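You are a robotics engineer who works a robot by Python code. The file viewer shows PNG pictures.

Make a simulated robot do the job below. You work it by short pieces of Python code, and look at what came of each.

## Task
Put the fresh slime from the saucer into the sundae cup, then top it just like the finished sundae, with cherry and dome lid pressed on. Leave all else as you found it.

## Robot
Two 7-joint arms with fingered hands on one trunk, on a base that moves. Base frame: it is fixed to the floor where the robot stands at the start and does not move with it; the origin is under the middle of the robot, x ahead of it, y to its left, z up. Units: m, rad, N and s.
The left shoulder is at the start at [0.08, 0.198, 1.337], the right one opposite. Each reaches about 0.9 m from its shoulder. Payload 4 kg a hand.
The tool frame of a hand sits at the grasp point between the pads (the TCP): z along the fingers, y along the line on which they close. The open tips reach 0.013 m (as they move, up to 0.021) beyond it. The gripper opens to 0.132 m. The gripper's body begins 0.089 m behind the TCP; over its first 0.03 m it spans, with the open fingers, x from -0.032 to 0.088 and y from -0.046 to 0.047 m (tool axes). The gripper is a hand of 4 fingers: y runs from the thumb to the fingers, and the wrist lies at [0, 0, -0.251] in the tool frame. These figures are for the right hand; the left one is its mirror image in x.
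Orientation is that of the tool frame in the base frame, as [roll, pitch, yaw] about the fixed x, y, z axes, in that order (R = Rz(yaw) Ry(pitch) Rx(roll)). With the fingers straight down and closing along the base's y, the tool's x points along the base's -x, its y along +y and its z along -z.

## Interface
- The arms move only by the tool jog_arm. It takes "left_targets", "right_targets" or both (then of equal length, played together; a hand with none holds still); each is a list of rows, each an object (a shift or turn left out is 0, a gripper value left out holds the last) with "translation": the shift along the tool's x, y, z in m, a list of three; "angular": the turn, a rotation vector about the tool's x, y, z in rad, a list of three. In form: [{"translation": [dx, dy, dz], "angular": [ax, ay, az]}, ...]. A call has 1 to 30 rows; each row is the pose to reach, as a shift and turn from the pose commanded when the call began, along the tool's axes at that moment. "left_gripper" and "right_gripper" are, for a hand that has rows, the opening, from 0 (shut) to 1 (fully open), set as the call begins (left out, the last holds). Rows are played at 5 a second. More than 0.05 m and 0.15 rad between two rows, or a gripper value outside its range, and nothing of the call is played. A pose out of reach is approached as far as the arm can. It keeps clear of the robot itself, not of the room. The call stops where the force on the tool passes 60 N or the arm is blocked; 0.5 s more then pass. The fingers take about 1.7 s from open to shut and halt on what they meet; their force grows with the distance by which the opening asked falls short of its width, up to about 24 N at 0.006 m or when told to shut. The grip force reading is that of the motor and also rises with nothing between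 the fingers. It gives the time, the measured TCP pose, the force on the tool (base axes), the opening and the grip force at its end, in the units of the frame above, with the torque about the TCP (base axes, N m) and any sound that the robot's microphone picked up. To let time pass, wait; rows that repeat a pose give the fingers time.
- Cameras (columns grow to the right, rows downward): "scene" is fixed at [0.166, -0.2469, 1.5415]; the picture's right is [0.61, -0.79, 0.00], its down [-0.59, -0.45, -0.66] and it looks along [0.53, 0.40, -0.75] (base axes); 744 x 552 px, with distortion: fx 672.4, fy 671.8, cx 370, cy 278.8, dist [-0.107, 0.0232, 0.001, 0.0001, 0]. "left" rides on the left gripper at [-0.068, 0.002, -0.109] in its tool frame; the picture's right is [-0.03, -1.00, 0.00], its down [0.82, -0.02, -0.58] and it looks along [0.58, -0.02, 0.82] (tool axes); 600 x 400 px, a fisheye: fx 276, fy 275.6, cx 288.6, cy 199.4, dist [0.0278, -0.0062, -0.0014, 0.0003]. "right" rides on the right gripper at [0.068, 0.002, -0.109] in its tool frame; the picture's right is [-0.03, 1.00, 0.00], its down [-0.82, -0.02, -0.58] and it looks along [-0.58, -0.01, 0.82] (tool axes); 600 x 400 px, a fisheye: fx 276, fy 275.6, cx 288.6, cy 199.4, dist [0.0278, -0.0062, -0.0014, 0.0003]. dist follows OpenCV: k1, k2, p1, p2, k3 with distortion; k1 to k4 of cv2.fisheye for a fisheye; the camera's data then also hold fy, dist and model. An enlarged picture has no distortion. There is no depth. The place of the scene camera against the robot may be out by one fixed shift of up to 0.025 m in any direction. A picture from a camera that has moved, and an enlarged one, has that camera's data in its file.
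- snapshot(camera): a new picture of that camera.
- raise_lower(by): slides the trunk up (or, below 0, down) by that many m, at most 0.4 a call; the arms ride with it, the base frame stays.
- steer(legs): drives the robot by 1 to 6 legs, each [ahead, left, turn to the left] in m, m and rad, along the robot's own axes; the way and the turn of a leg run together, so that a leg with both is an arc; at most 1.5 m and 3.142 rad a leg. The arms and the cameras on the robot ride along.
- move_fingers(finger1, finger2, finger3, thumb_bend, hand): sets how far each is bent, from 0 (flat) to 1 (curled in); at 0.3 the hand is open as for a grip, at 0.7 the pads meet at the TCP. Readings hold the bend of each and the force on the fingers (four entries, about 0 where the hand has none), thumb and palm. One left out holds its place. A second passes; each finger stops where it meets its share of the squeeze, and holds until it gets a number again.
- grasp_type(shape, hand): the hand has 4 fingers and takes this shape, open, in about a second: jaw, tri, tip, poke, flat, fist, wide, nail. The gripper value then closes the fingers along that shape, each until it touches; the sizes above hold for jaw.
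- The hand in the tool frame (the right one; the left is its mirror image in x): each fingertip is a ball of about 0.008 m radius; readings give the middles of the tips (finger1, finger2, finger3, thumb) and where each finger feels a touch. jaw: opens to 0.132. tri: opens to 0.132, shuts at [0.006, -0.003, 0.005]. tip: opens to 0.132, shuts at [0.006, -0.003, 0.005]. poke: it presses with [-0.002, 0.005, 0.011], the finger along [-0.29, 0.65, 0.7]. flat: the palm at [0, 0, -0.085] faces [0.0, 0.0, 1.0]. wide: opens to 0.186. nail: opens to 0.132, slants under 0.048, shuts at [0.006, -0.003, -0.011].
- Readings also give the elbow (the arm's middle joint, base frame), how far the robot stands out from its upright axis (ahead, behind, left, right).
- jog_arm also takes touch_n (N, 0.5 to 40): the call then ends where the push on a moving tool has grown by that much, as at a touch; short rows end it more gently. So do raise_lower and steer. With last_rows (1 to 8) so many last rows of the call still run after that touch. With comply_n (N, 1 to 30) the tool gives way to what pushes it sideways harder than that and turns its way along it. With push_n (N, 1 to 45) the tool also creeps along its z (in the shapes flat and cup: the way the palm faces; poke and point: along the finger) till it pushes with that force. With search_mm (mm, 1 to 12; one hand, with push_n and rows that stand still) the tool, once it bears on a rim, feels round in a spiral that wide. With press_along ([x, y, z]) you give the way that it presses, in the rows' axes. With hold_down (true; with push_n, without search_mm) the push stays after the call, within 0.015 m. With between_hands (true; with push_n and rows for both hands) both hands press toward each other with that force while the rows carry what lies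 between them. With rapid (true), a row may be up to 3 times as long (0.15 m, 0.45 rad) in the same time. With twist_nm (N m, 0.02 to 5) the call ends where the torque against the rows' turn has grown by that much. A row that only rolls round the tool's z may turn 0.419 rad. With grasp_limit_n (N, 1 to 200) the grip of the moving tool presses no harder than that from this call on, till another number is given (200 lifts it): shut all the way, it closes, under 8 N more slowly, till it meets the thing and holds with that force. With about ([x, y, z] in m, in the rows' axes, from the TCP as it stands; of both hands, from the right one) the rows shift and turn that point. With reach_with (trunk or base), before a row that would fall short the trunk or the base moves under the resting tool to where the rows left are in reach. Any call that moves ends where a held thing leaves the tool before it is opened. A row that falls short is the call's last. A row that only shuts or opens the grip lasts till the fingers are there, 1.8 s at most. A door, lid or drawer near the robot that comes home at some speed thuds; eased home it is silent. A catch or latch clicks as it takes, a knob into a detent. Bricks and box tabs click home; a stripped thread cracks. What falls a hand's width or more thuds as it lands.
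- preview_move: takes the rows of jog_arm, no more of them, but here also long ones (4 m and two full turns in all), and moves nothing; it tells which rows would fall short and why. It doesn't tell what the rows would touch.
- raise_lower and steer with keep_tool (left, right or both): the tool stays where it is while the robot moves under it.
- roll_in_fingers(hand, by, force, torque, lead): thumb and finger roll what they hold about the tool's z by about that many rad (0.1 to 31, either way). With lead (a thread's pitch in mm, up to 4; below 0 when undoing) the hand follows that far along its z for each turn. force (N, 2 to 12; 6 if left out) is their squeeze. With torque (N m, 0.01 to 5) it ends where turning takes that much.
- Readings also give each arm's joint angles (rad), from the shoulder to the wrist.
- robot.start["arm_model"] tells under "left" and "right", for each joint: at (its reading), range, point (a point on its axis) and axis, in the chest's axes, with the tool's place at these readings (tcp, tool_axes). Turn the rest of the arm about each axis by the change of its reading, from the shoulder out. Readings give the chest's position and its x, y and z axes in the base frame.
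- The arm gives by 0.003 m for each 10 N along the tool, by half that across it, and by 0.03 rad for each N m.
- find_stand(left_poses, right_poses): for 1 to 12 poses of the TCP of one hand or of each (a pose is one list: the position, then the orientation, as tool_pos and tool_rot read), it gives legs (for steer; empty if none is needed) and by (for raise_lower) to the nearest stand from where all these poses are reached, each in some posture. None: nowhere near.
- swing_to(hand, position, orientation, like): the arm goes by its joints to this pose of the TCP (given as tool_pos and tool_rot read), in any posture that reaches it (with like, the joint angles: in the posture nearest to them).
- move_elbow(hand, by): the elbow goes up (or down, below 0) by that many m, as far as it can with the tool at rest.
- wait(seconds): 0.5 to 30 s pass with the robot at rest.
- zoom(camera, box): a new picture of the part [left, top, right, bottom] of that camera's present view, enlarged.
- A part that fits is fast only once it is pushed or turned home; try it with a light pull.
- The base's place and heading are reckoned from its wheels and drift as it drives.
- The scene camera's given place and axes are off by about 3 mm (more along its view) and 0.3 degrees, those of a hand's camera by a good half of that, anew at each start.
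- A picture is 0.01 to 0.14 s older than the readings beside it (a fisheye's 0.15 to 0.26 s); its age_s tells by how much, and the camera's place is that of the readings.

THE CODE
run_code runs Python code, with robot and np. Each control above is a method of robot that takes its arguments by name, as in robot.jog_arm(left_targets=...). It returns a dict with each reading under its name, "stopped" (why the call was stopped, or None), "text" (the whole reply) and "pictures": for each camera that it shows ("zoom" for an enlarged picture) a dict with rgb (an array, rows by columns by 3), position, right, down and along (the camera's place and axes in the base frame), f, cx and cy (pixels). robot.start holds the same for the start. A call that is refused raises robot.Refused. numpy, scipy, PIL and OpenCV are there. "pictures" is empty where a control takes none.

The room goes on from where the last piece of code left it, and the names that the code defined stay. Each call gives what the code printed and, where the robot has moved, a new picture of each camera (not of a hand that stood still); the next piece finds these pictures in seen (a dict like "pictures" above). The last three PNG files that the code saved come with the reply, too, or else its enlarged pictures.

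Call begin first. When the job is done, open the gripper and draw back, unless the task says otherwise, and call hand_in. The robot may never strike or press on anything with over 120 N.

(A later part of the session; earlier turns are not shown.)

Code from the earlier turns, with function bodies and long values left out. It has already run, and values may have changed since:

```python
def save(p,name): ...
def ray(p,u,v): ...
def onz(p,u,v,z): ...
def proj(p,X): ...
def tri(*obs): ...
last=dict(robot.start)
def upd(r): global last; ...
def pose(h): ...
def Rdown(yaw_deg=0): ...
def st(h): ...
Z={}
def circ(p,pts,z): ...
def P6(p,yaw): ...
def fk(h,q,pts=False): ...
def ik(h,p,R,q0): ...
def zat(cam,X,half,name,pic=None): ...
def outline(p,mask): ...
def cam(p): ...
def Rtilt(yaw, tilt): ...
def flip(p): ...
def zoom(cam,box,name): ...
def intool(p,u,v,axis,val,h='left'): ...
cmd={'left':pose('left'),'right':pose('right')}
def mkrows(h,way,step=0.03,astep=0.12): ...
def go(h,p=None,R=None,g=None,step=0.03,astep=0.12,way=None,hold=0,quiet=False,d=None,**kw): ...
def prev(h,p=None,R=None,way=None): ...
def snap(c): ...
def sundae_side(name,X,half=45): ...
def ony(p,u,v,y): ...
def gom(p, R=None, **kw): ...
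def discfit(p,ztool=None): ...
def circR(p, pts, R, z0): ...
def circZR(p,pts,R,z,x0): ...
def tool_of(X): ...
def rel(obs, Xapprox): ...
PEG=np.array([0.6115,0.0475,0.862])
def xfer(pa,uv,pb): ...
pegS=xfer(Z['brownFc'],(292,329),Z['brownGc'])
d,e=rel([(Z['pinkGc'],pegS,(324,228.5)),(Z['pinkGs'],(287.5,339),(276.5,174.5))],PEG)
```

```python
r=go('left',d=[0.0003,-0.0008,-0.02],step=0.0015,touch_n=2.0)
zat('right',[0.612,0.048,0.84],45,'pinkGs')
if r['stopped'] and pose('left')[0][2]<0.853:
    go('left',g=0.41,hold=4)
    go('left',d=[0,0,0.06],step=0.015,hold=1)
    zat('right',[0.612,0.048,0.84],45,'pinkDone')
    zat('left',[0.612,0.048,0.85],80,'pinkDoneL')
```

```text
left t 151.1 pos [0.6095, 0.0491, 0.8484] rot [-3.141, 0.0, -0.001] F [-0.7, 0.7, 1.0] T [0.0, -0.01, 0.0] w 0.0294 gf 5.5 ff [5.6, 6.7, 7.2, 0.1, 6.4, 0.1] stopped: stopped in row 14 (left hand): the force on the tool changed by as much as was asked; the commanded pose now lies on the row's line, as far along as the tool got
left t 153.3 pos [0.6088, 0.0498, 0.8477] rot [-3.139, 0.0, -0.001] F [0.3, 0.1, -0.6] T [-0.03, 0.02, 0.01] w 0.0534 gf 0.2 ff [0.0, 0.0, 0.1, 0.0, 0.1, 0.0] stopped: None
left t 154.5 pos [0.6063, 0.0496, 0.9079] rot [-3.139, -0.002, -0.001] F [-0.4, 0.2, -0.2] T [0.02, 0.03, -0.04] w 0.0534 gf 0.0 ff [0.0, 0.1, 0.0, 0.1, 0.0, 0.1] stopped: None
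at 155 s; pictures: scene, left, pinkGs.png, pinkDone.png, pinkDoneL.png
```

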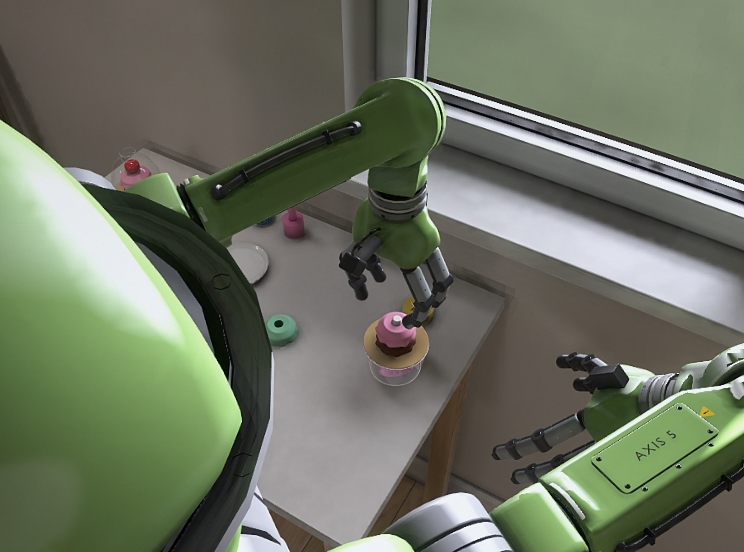

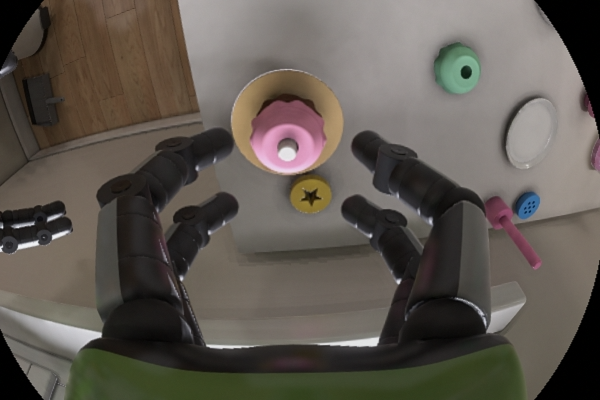

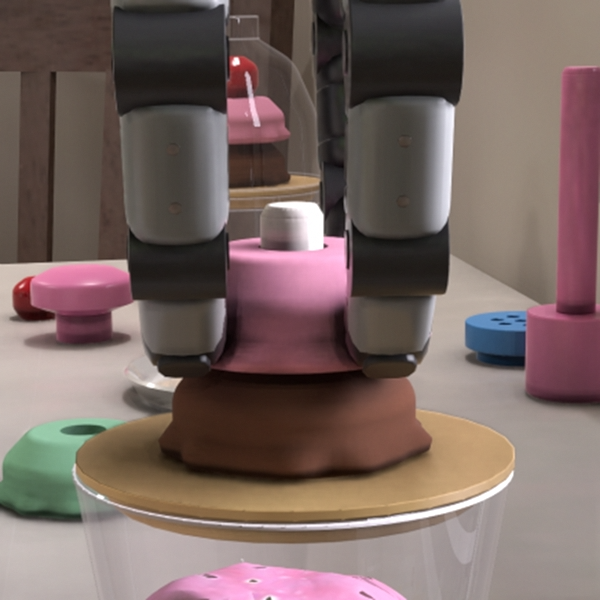

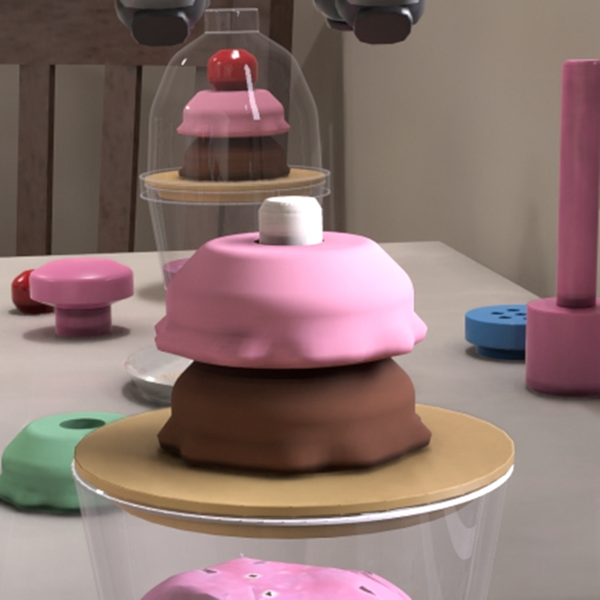

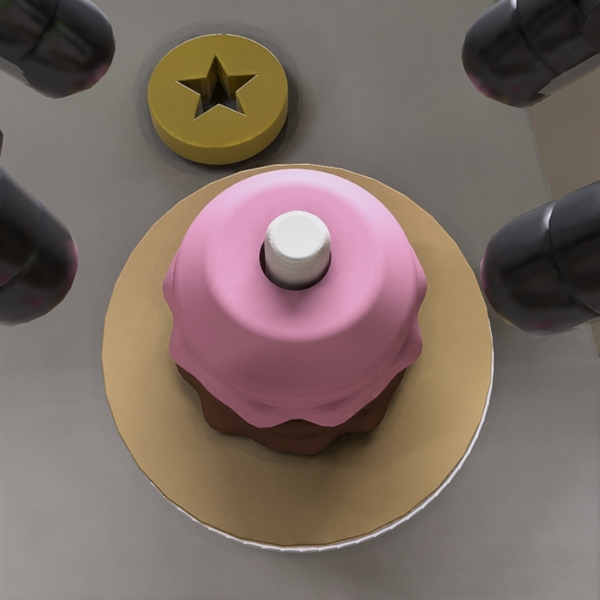

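```python
go('left',way=[([0.58,0.12,0.92],None)],step=0.03,g=0.28)
zoom('scene',[355,270,455,360],'pegRef')
go('left',way=[([0.51,0.40,0.925],Rdown(-190)),([0.495,0.52,0.91],Rdown(-200))],step=0.03,hold=2)
pl=snap('left')
zat('left',[0.515,0.517,0.772],35,'cherryC',pl)
zat('right',[0.48,0.52,0.82],45,'cherryCs');
```

```text
left t 155.6 pos [0.5787, 0.1224, 0.9226] rot [-3.141, -0.002, 0.0] F [0.0, 0.1, 0.2] T [-0.02, -0.03, 0.03] w 0.0364 gf 0.0 ff [0.0, 0.0, 0.0, 0.0, 0.0, 0.1] stopped: None
left t 160.0 pos [0.4936, 0.5211, 0.909] rot [3.141, 0.001, -0.351] F [0.4, -0.1, 0.4] T [-0.02, 0.01, -0.01] w 0.0364 gf 0.1 ff [0.1, 0.0, 0.0, 0.0, 0.1, 0.1] stopped: None
at 160 s; pictures: scene, left, pegRef.png, cherryC.png, cherryCs.png
```

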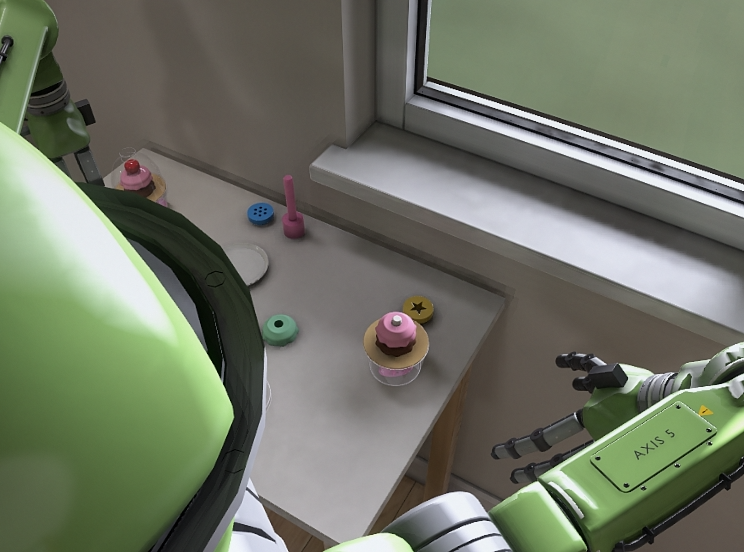

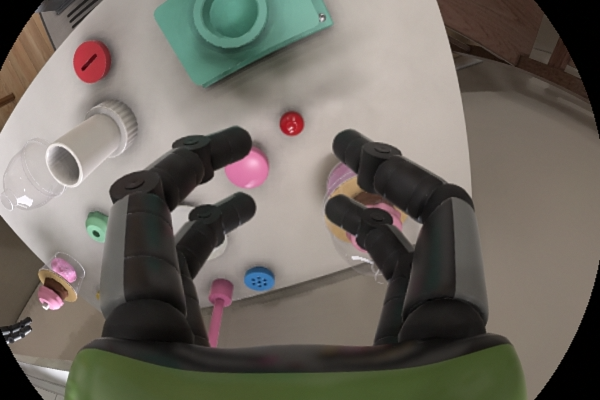

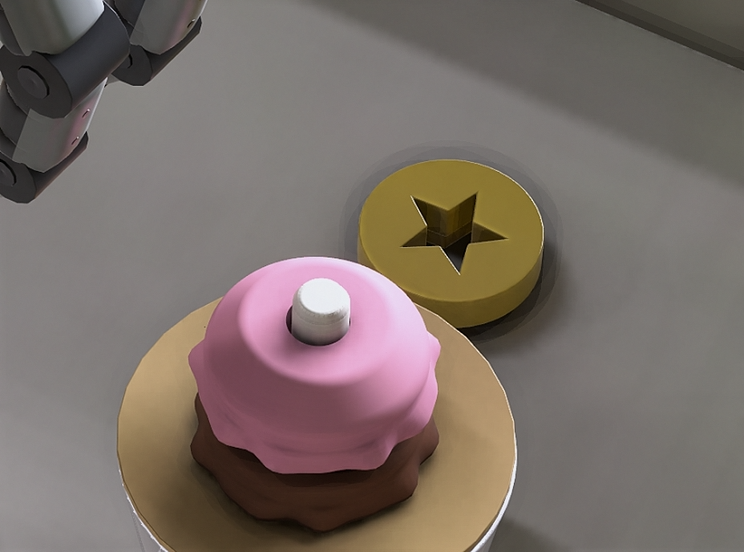

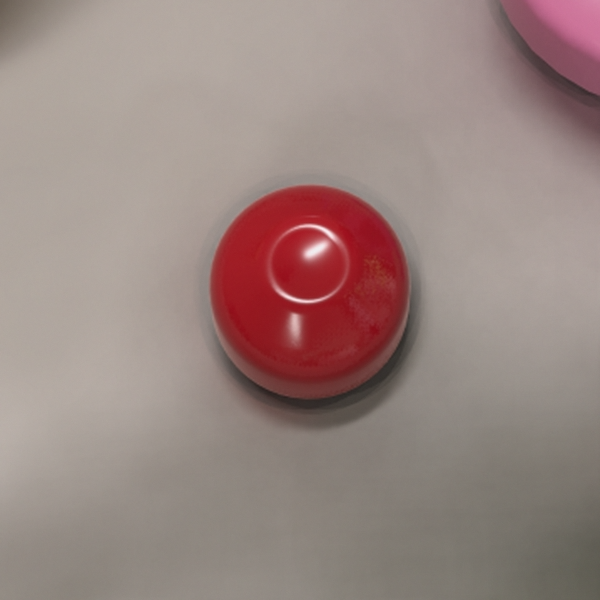

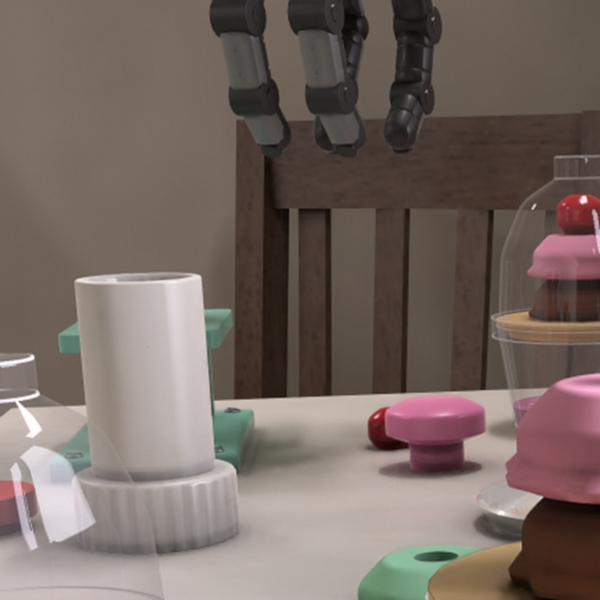

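```python
p=Z['cherryC']
print('top',onz(p,309,263,0.781),'mid',onz(p,310,292,0.772), circ(p,[(210,290),(410,290),(310,185),(310,398)],0.772))
q=Z['cherryCs']
print('stand top',ony(q,222,315,0.47),ony(q,232,312,0.55),'base',ony(q,253,410,0.58),'cherry',ony(q,368,428,0.517),ony(q,390,407,0.517),ony(q,390,449,0.517))
pl=seen['left']
print(onz(pl,205,86,0.77),onz(pl,200,84,0.82),onz(pl,333,24,0.77),'knob',onz(pl,247,168,0.785))
C=np.array([0.514,0.517]); R=Rdown(-200)
T=C-0.018*R[:2,0]
for sx in(-0.018,0.018):
    for y in (-0.058,-0.026,0.026,0.058):
        P=T+sx*R[:2,0]+y*R[:2,1]; print(sx,y,P,'K',round(np.linalg.norm(P-[0.542,0.463])-0.022,3),'M',round(np.linalg.norm(P-[0.605,0.568])-0.046,3))
```

```text
top [0.5148 0.5162 0.781 ] mid [0.5146 0.5162 0.772 ] (array([0.515 , 0.5161, 0.0122]), np.float64(0.0005164856255430172))
stand top [0.4466 0.47   0.8242] [0.4355 0.55   0.8174] base [0.4367 0.58   0.7649] cherry [0.502 0.517 0.765] [0.5129 0.517  0.7747] [0.5119 0.517  0.7547]
[0.4527 0.453  0.77  ] [0.4454 0.4677 0.82  ] [0.4379 0.5783 0.77  ] knob [0.5394 0.4619 0.785 ]
-0.018 -0.058 [0.5    0.5838] K 0.106 M 0.06
-0.018 -0.026 [0.4891 0.5537] K 0.083 M 0.071
-0.018 0.026 [0.4713 0.5049] K 0.06 M 0.102
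-0.018 0.058 [0.4603 0.4748] K 0.061 M 0.126
0.018 -0.058 [0.5338 0.5715] K 0.087 M 0.025
0.018 -0.026 [0.5229 0.5414] K 0.059 M 0.04
0.018 0.026 [0.5051 0.4926] K 0.025 M 0.079
0.018 0.058 [0.4942 0.4625] K 0.026 M 0.107
at 160 s; pictures: none, as the robot has not moved
```

```python
C=np.array([0.5148,0.5162]); R=Rdown(-191)
T=C-0.018*R[:2,0]
go('left',[T[0],T[1],0.85],R,step=0.02,g=0.25)
go('left',[T[0],T[1],0.80],R,step=0.005,touch_n=2.5)
pl=snap('left')
zat('left',[0.515,0.516,0.775],75,'cherryD',pl)
zat('right',[0.50,0.52,0.80],35,'cherryDs');
```

```text
left t 161.2 pos [0.4977, 0.5203, 0.8502] rot [-3.139, 0.003, -0.193] F [-0.5, 0.4, -1.0] T [0.0, 0.02, -0.01] w 0.0328 gf 0.1 ff [0.0, 0.0, 0.0, 0.1, 0.0, 0.0] stopped: None
left t 163.7 pos [0.4976, 0.5208, 0.8] rot [-3.137, 0.002, -0.193] F [0.3, -0.4, -0.1] T [0.0, 0.01, 0.04] w 0.0328 gf 0.1 ff [0.0, 0.0, 0.0, 0.0, 0.0, 0.0] stopped: None
at 164 s; pictures: scene, left, cherryD.png, cherryDs.png
```

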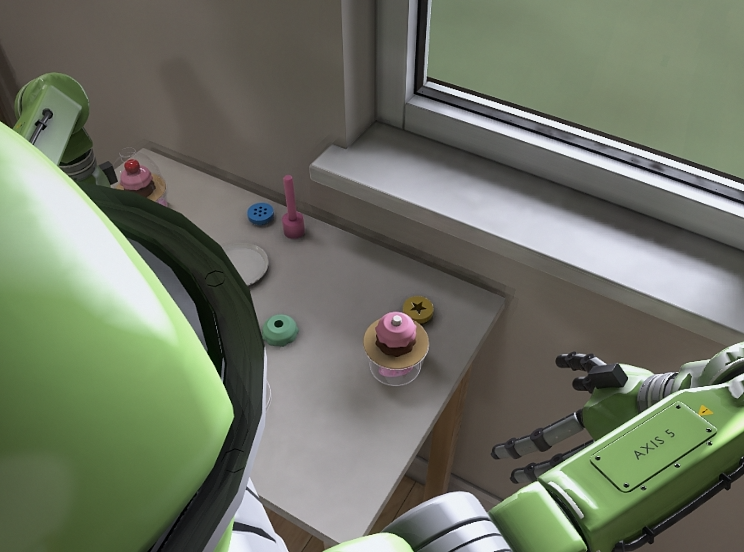

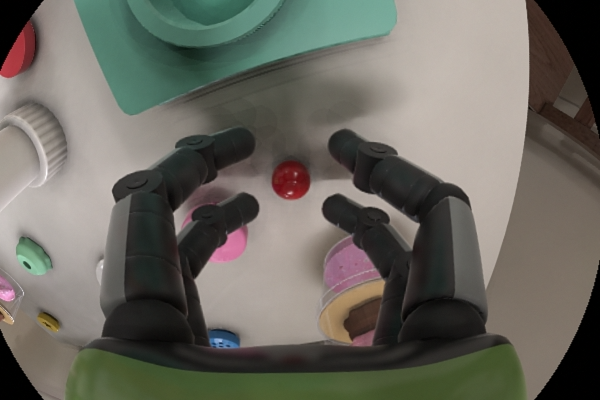

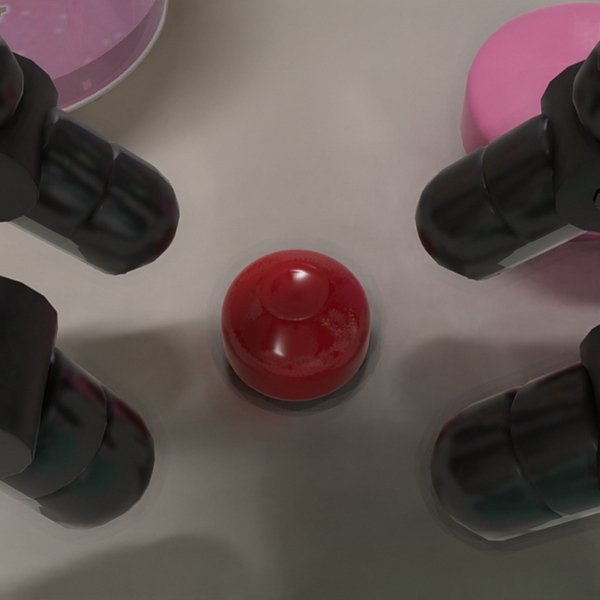

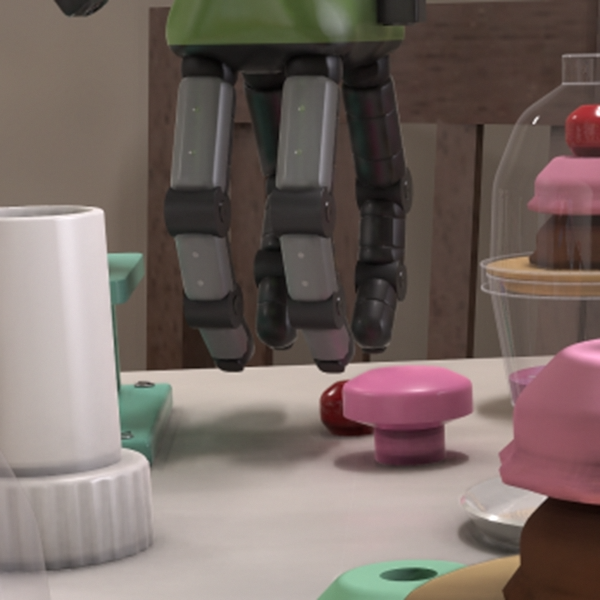

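```python
p=Z['cherryD']; m=pose('left')[0]
print('cherry tool',tool_of(onz(p,296,324,0.771)),tool_of(onz(p,294,294,0.781)))
print('far tips',intool(p,125,221,2,0.005),intool(p,470,226,2,0.005),'near',intool(p,87,462,2,0.005),intool(p,500,472,2,0.005))
print(last['left_fingertips'])
r=go('left',d=[0,0,-0.032],step=0.002,touch_n=2.0)
zoom('left',[215,130,365,280],'cherryE')
zat('right',[0.50,0.52,0.79],30,'cherryEs');
```

```text
cherry tool [0.0153 0.001  0.029 ] [0.0143 0.0008 0.019 ]
far tips [ 0.0165 -0.0223  0.005 ] [0.0169 0.0248 0.005 ] near [-0.0188 -0.0224  0.005 ] [-0.0188  0.0259  0.005 ]
[[-0.0182, 0.0233, 0.0051], [0.0174, 0.0238, 0.0054], [0.0178, -0.0246, 0.0044], [-0.0186, -0.0241, 0.0043]]
left t 167.2 pos [0.4972, 0.5187, 0.7756] rot [-3.137, 0.002, -0.193] F [0.9, -0.4, 0.6] T [0.02, 0.0, -0.01] w 0.0324 gf 0.0 ff [0.0, 0.1, 0.2, 0.1, 0.0, 0.1] stopped: stopped in row 15 (left hand): the force on the tool changed by as much as was asked; the commanded pose now lies on the row's line, as far along as the tool got
at 167 s; pictures: scene, left, cherryE.png, cherryEs.png
```

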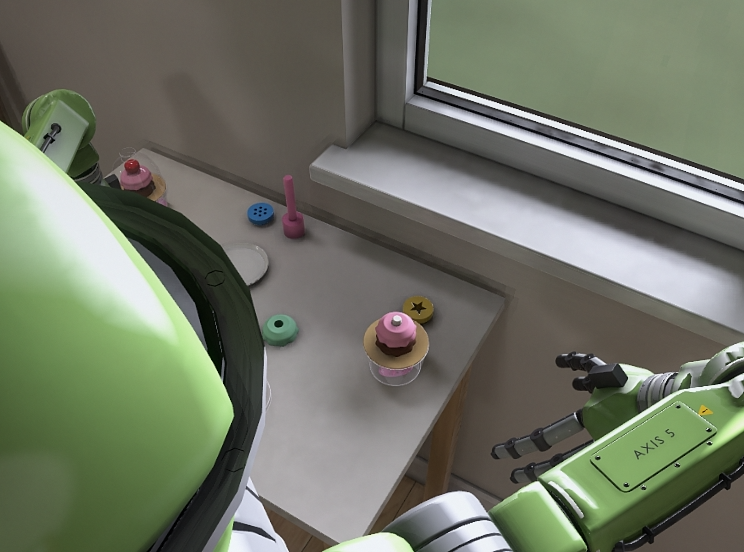

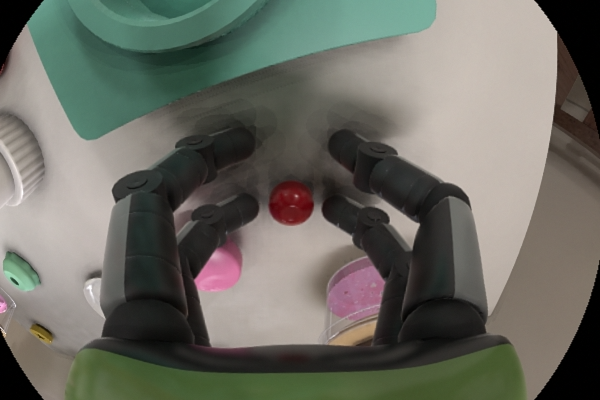

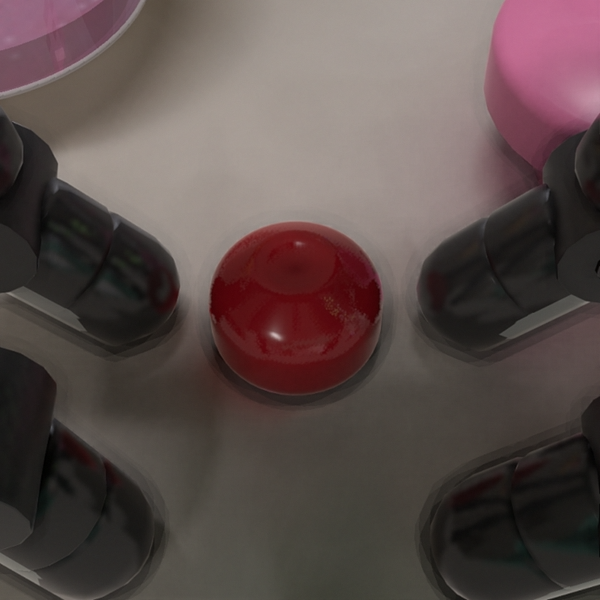

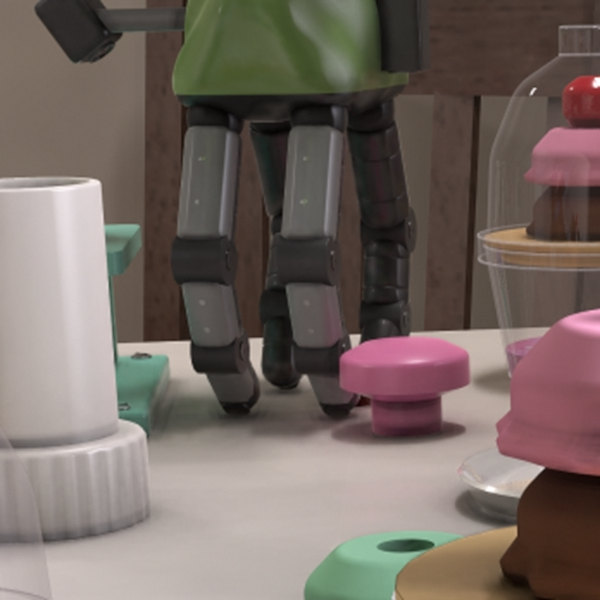

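```python
p=Z['cherryE']
print(intool(p,296,308,2,0.0045),intool(p,125,293,2,0.005),intool(p,472,298,2,0.005))
R=cmd['left'][1]
go('left',d=-0.0025*R[:,0]+np.array([0,0,0.0005]),hold=2)
zoom('left',[215,130,365,280],'cherryE');
```

```text
[ 0.0163 -0.0009  0.0045] [ 0.0186 -0.0243  0.005 ] [0.019 0.023 0.005]
left t 167.9 pos [0.4941, 0.5199, 0.7743] rot [-3.138, 0.0, -0.194] F [0.0, 0.1, 0.0] T [-0.03, -0.01, 0.02] w 0.0324 gf 0.1 ff [0.1, 0.1, 0.0, 0.0, 0.0, 0.0] stopped: None
at 168 s; pictures: scene, left, cherryE.png
```

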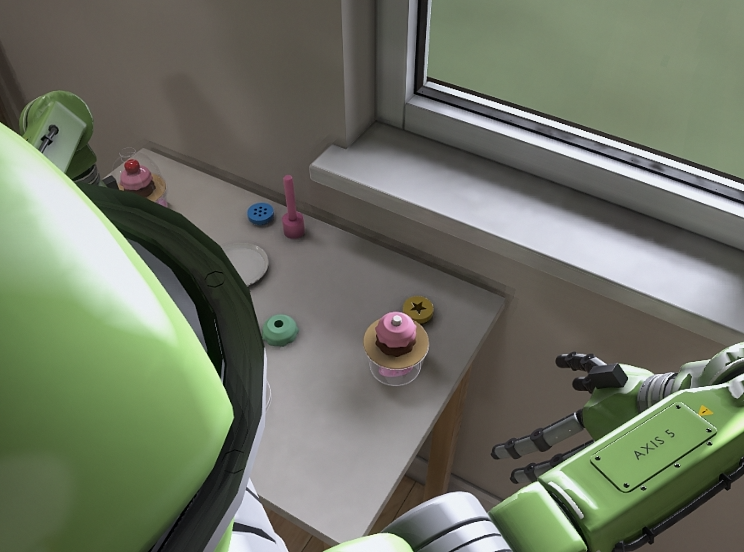

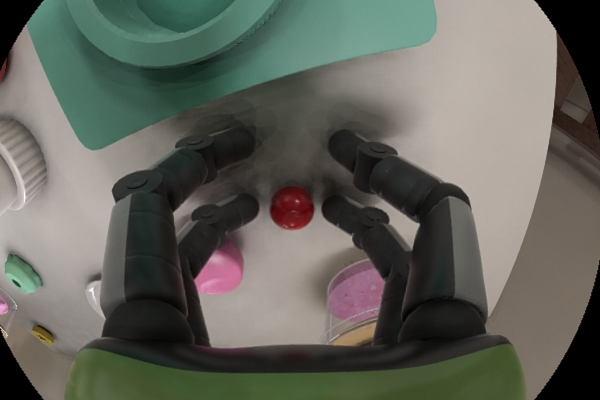

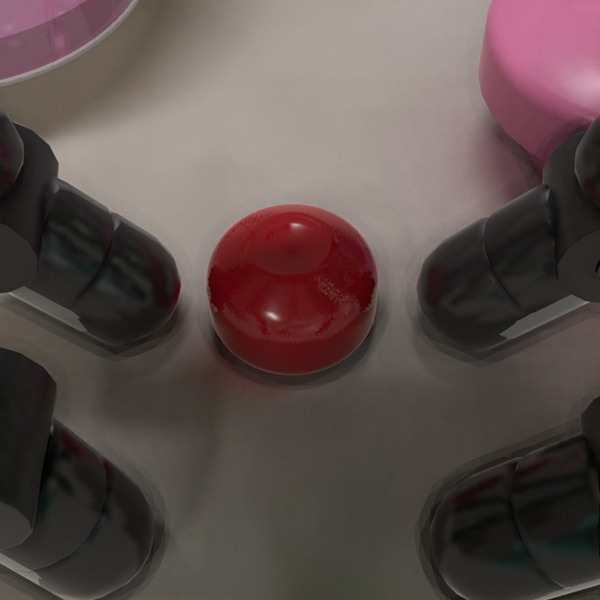

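```python
go('left',g=0.0,grasp_limit_n=6,hold=8)
print(last['left_fingertips'])
zoom('left',[215,130,365,280],'cherryE')
upd(robot.wait(seconds=1.0))
go('left',d=[0,0,0.012],step=0.003,hold=4)
zoom('left',[215,130,365,280],'cherryF')
zat('right',[0.50,0.52,0.79],30,'cherryEs');
```

```text
left t 171.3 pos [0.4943, 0.52, 0.7743] rot [-3.138, 0.002, -0.194] F [0.2, -0.3, 0.8] T [-0.01, 0.02, 0.01] w 0.0033 gf 6.0 ff [0.0, 5.4, 5.2, 0.0, 0.0, 0.0] stopped: None
[[-0.0188, 0.0078, 0.0051], [0.0177, 0.0184, 0.0045], [0.0175, -0.0162, 0.0046], [-0.0181, -0.0031, 0.005]]
left t 174.0 pos [0.4961, 0.5204, 0.7871] rot [-3.138, 0.002, -0.194] F [-0.7, -0.1, 0.3] T [-0.02, -0.02, 0.0] w 0.0033 gf 6.1 ff [0.0, 5.4, 5.2, 0.0, 0.0, 0.0] stopped: None
at 174 s; pictures: scene, left, cherryE.png, cherryF.png, cherryEs.png
```

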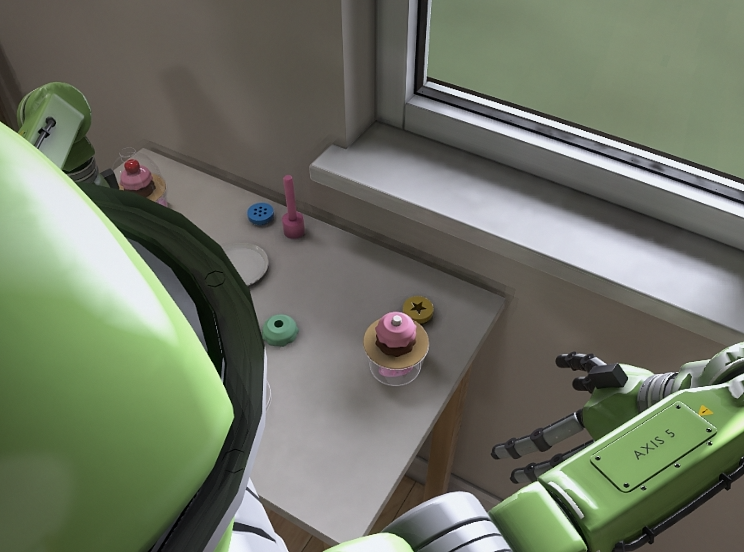

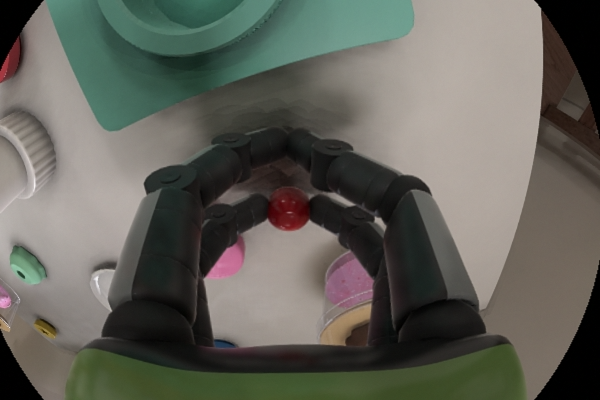

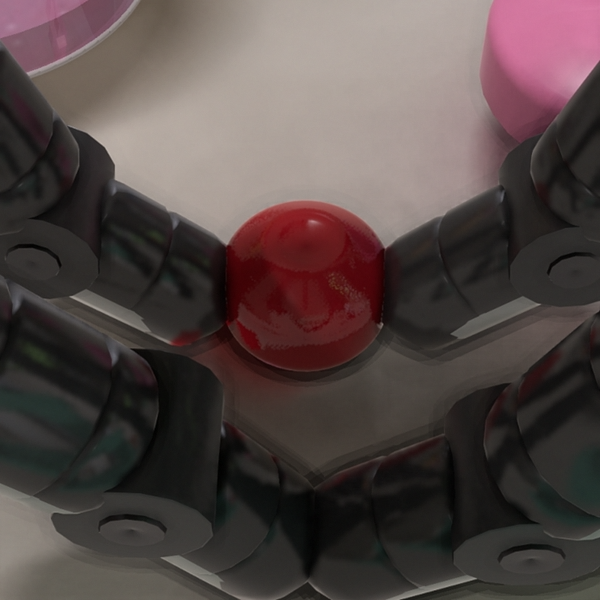

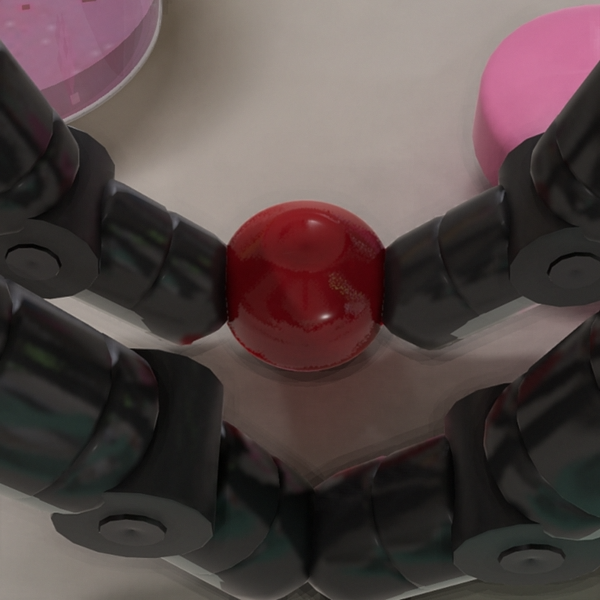

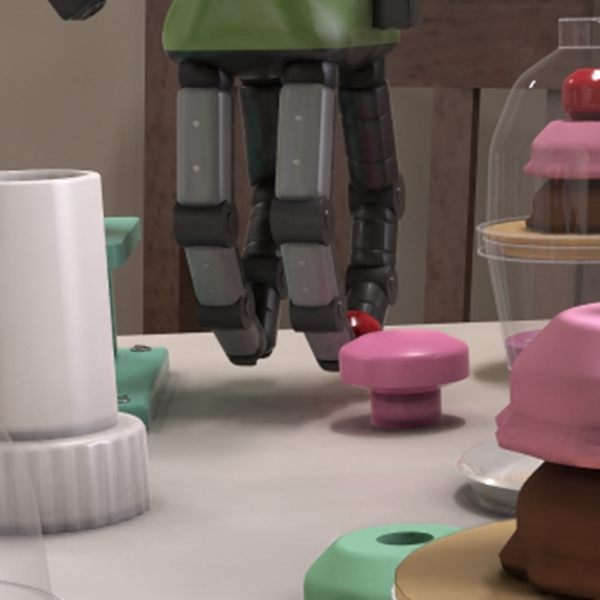

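```python
go('left',way=[([0.50,0.52,0.91],None),([0.55,0.40,0.915],Rdown(-180)),([0.593,0.0495,0.91],None)],step=0.025)
go('left',[0.593,0.0495,0.886],step=0.006,hold=2)
zoom('left',[215,110,365,260],'cherryG')
zat('right',[0.612,0.048,0.865],30,'cherryGs')
zoom('scene',[355,270,455,360],'cherryGc');
```

```text
left t 180.3 pos [0.5917, 0.0499, 0.9108] rot [3.136, 0.005, -0.001] F [0.4, 0.3, 0.2] T [0.0, 0.02, -0.04] w 0.0033 gf 5.3 ff [0.1, 5.1, 5.0, 0.0, 0.0, 0.1] stopped: None
left t 181.6 pos [0.5921, 0.052, 0.8866] rot [3.136, 0.005, -0.001] F [0.0, 0.4, -0.9] T [0.02, 0.0, 0.0] w 0.0033 gf 6.3 ff [0.0, 5.3, 5.1, 0.0, 0.0, 0.0] stopped: None
at 182 s; pictures: scene, left, cherryG.png, cherryGs.png, cherryGc.png
```

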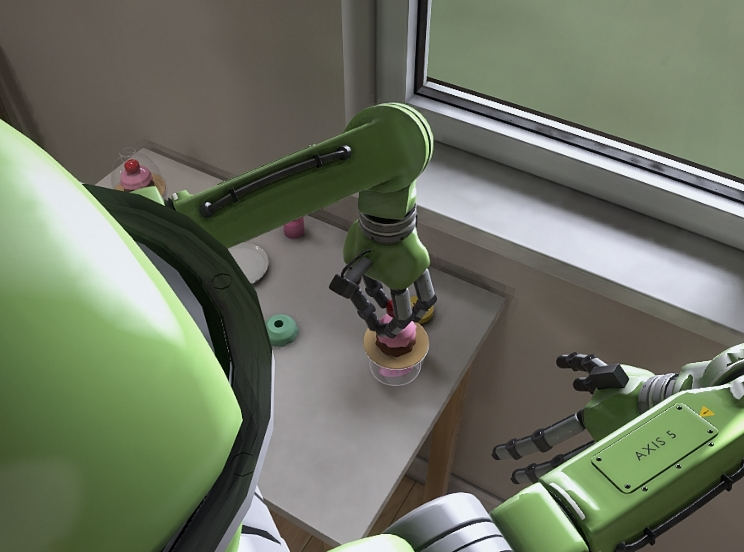

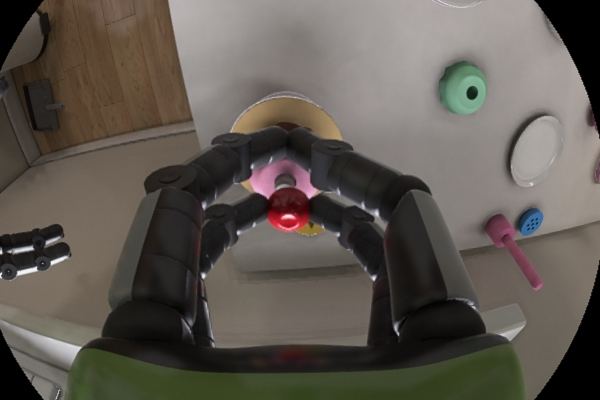

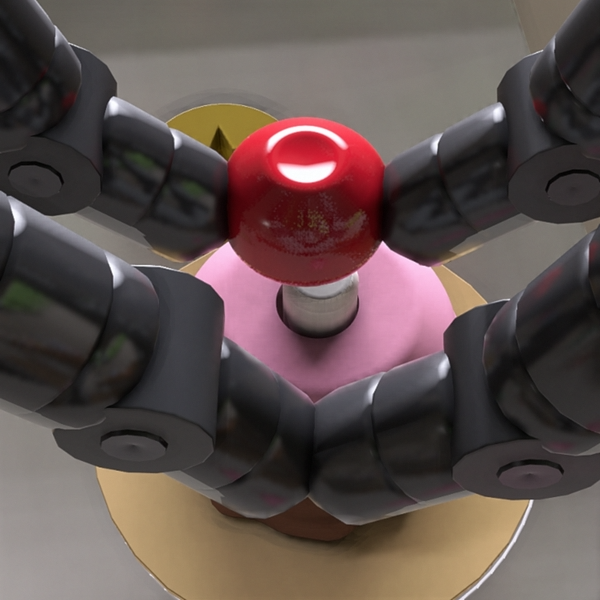

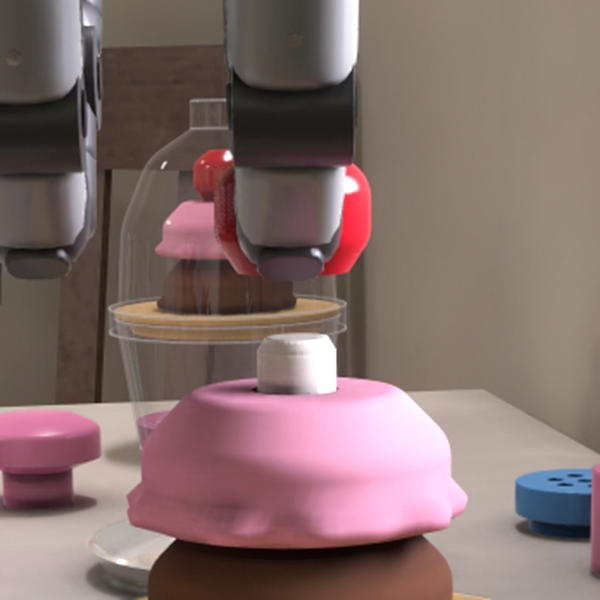

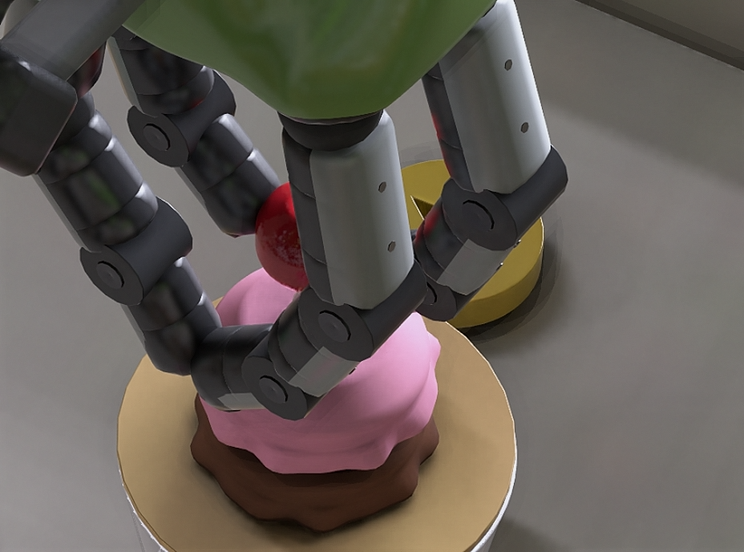

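```python
def onx(p,u,v,x):
    o,d=ray(p,u,v); return o+d*(x-o[0])/d[0]
p=Z['cherryG']; m=pose('left')[0]
ch=onz(p,306.5,200,m[2]-0.0035); print(ch)
pg=onx(p,320.5,290,ch[0]); print(pg)
dy=pg[1]-ch[1]; print(dy)
go('left',d=[0.0004,dy,-0.006],step=0.002,hold=2)
zoom('left',[215,110,365,260],'cherryG')
zat('right',[0.612,0.048,0.865],30,'cherryGs');
```

```text
[0.6109 0.0525 0.8831]
[0.6109 0.0502 0.8601]
-0.00233145760752497
left t 182.9 pos [0.5929, 0.0506, 0.8814] rot [3.136, 0.005, -0.001] F [-0.4, -0.7, 0.3] T [-0.02, -0.02, -0.01] w 0.0033 gf 6.2 ff [0.0, 5.2, 5.1, 0.0, 0.0, 0.1] stopped: None
at 183 s; pictures: scene, left, cherryG.png, cherryGs.png
```

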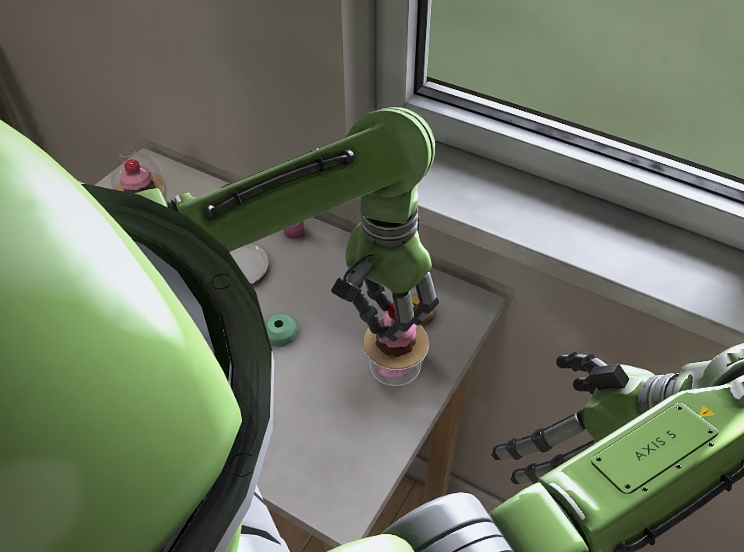

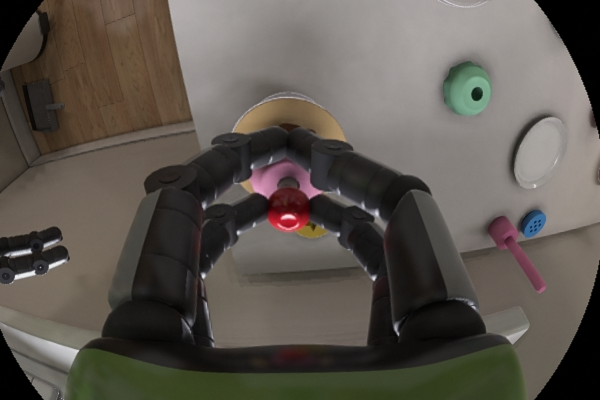

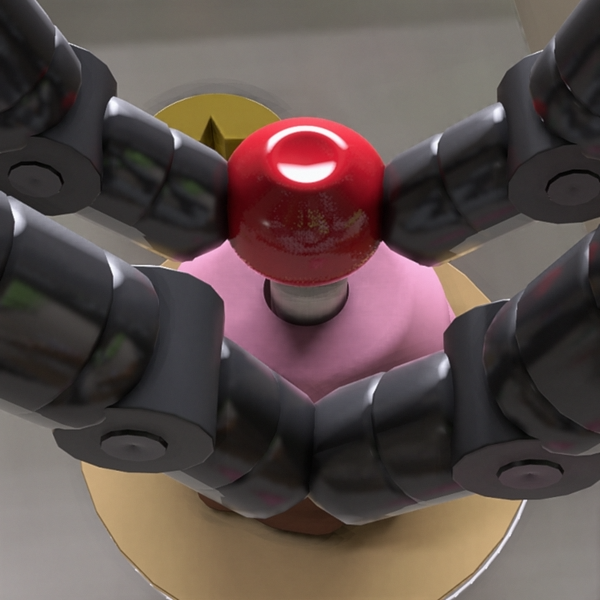

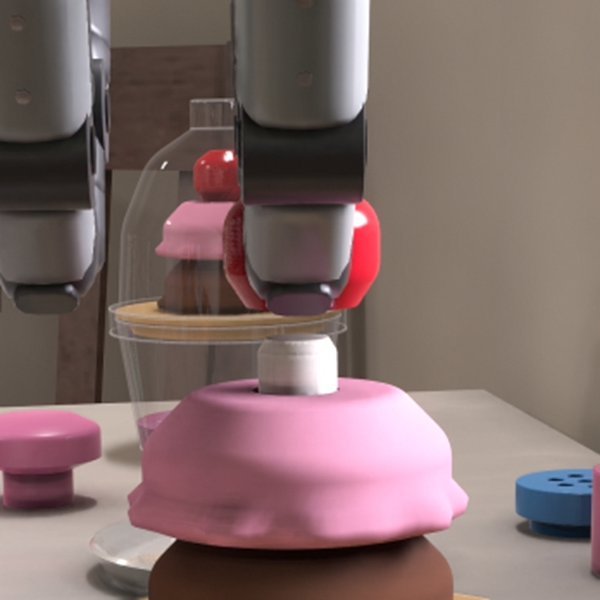

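```python
go('left',d=[-0.0005,-0.0003,-0.001],hold=1)
go('left',d=[0,0,-0.012],step=0.0006,touch_n=2.0)
zoom('left',[215,110,365,260],'cherryG')
zat('right',[0.612,0.048,0.865],30,'cherryGs');
```

```text
left t 183.4 pos [0.593, 0.0492, 0.8798] rot [3.136, 0.005, -0.001] F [0.5, 0.3, -0.3] T [0.01, 0.02, -0.02] w 0.0033 gf 6.8 ff [0.1, 5.3, 5.0, 0.1, 0.0, 0.0] stopped: None
left t 187.7 pos [0.5942, 0.048, 0.8702] rot [3.134, 0.004, -0.003] F [-0.6, 0.0, 1.1] T [0.0, -0.03, 0.0] w 0.0033 gf 5.6 ff [0.0, 5.3, 5.5, 0.0, 0.0, 0.1] stopped: None
at 188 s; pictures: scene, left, cherryG.png, cherryGs.png
```

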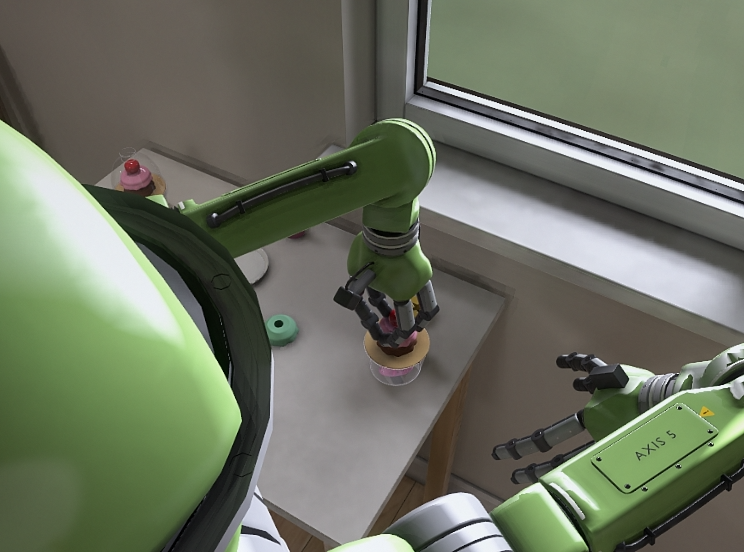

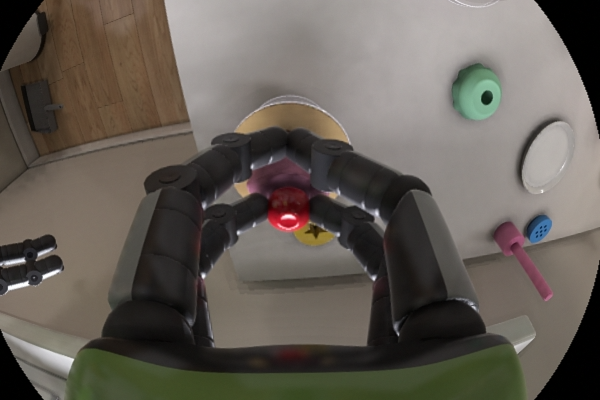

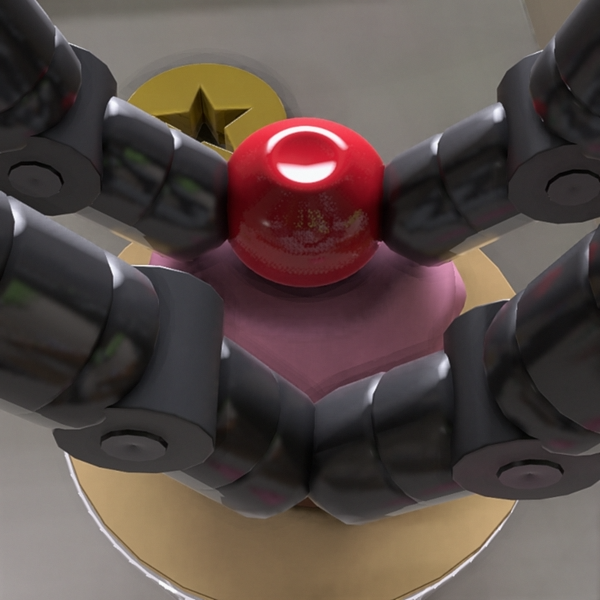

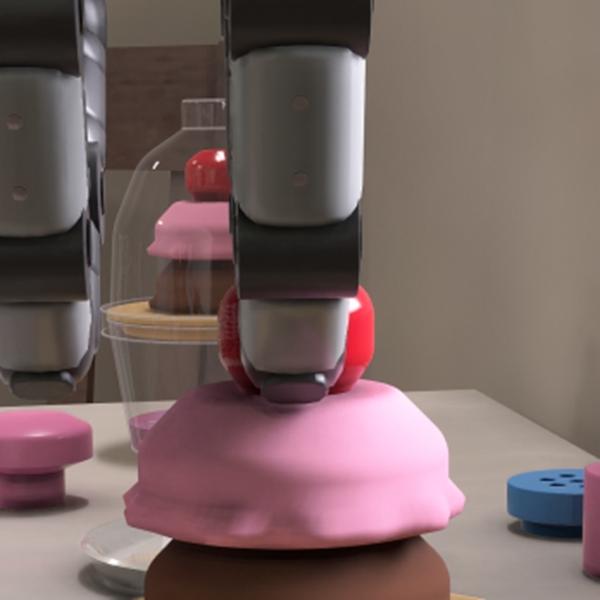

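```python
r=go('left',hold=9,push_n=6)
print(r['text'])
zoom('left',[215,110,365,260],'cherryG')
zat('right',[0.612,0.048,0.845],45,'cherryGs');
```

```text
left t 190.1 pos [0.5938, 0.049, 0.8686] rot [3.134, -0.003, -0.004] F [-0.5, -0.4, 7.1] T [0.02, -0.1, 0.02] w 0.0034 gf 5.6 ff [0.1, 7.0, 8.8, 0.0, 0.0, 0.1] stopped: None
  ! heard: snap
clock: 190.1
left_tool_pos: [0.5938, 0.049, 0.8686]
left_tool_rot: [3.134, -0.003, -0.004]
left_wrist_force: [-0.5, -0.4, 7.1]
left_mean force: [-0.77, 0.12, 5.07]
left_ft_torque: [0.02, -0.1, 0.02]
left_gripper_width: 0.0034
left_grip_force: 5.6
left_shape: jaw
left_bend: [0.7, 0.64, 0.66, 0.7]
left_finger forces: [0.1, 7.0, 8.8, 0.0, 0.0, 0.1]
left_fingertips: [[-0.0188, 0.0078, 0.0051], [0.0177, 0.0184, 0.0045], [0.0181, -0.0153, 0.0047], [-0.0181, -0.0031, 0.005]]
left_touch: [-, [0.0173, 0.011, 0.0046], [0.019, -0.0107, 0.0063], -]
left_joint angles: [-0.461, -0.052, 1.316, 0.391, 0.677, -2.021, -0.445]
left_elbow: [0.317, 0.1886, 1.1321]
right_tool_pos: [0.6005, -0.1679, 0.8617]
right_tool_rot: [3.139, 0.698, -1.572]
right_wrist_force: [-0.2, -0.2, -0.7]
right_mean force: [-0.07, -0.08, 0.11]
right_ft_torque: [0.01, 0.03, -0.03]
right_gripper_width: 0.1319
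right_grip_force: 0.0
right_shape: jaw
right_bend: [0.3, 0.3, 0.3, 0.3]
right_finger forces: [0.1, 0.0, 0.1, 0.0, 0.1, 0.1]
right_fingertips: [[0.0179, 0.0737, 0.0051], [-0.017, 0.0739, 0.0049], [-0.0168, -0.0741, 0.0055], [0.0177, -0.0743, 0.0054]]
right_joint angles: [0.428, 0.101, 0.677, 0.915, 2.826, 2.512, -1.248]
right_elbow: [0.3159, -0.2011, 1.0535]
left joints allow a turn about the tool's z of: [2.793, -3.491]
trunk travel left (down, up): [-0.724, 0.116]
robot x, y, heading: [0.0908, 0.0631, 0.004]
stands out: [0.59, 0.275, 0.287, 0.455]
chest position: [0.0929, 0.0595, 1.3141]
chest axes: [[1.0, 0.0033, -0.0016], [-0.0033, 1.0, 0.0009], [0.0016, -0.0009, 1.0]]
heard: snap
at 190 s; pictures: scene, cherryG.png, cherryGs.png
```

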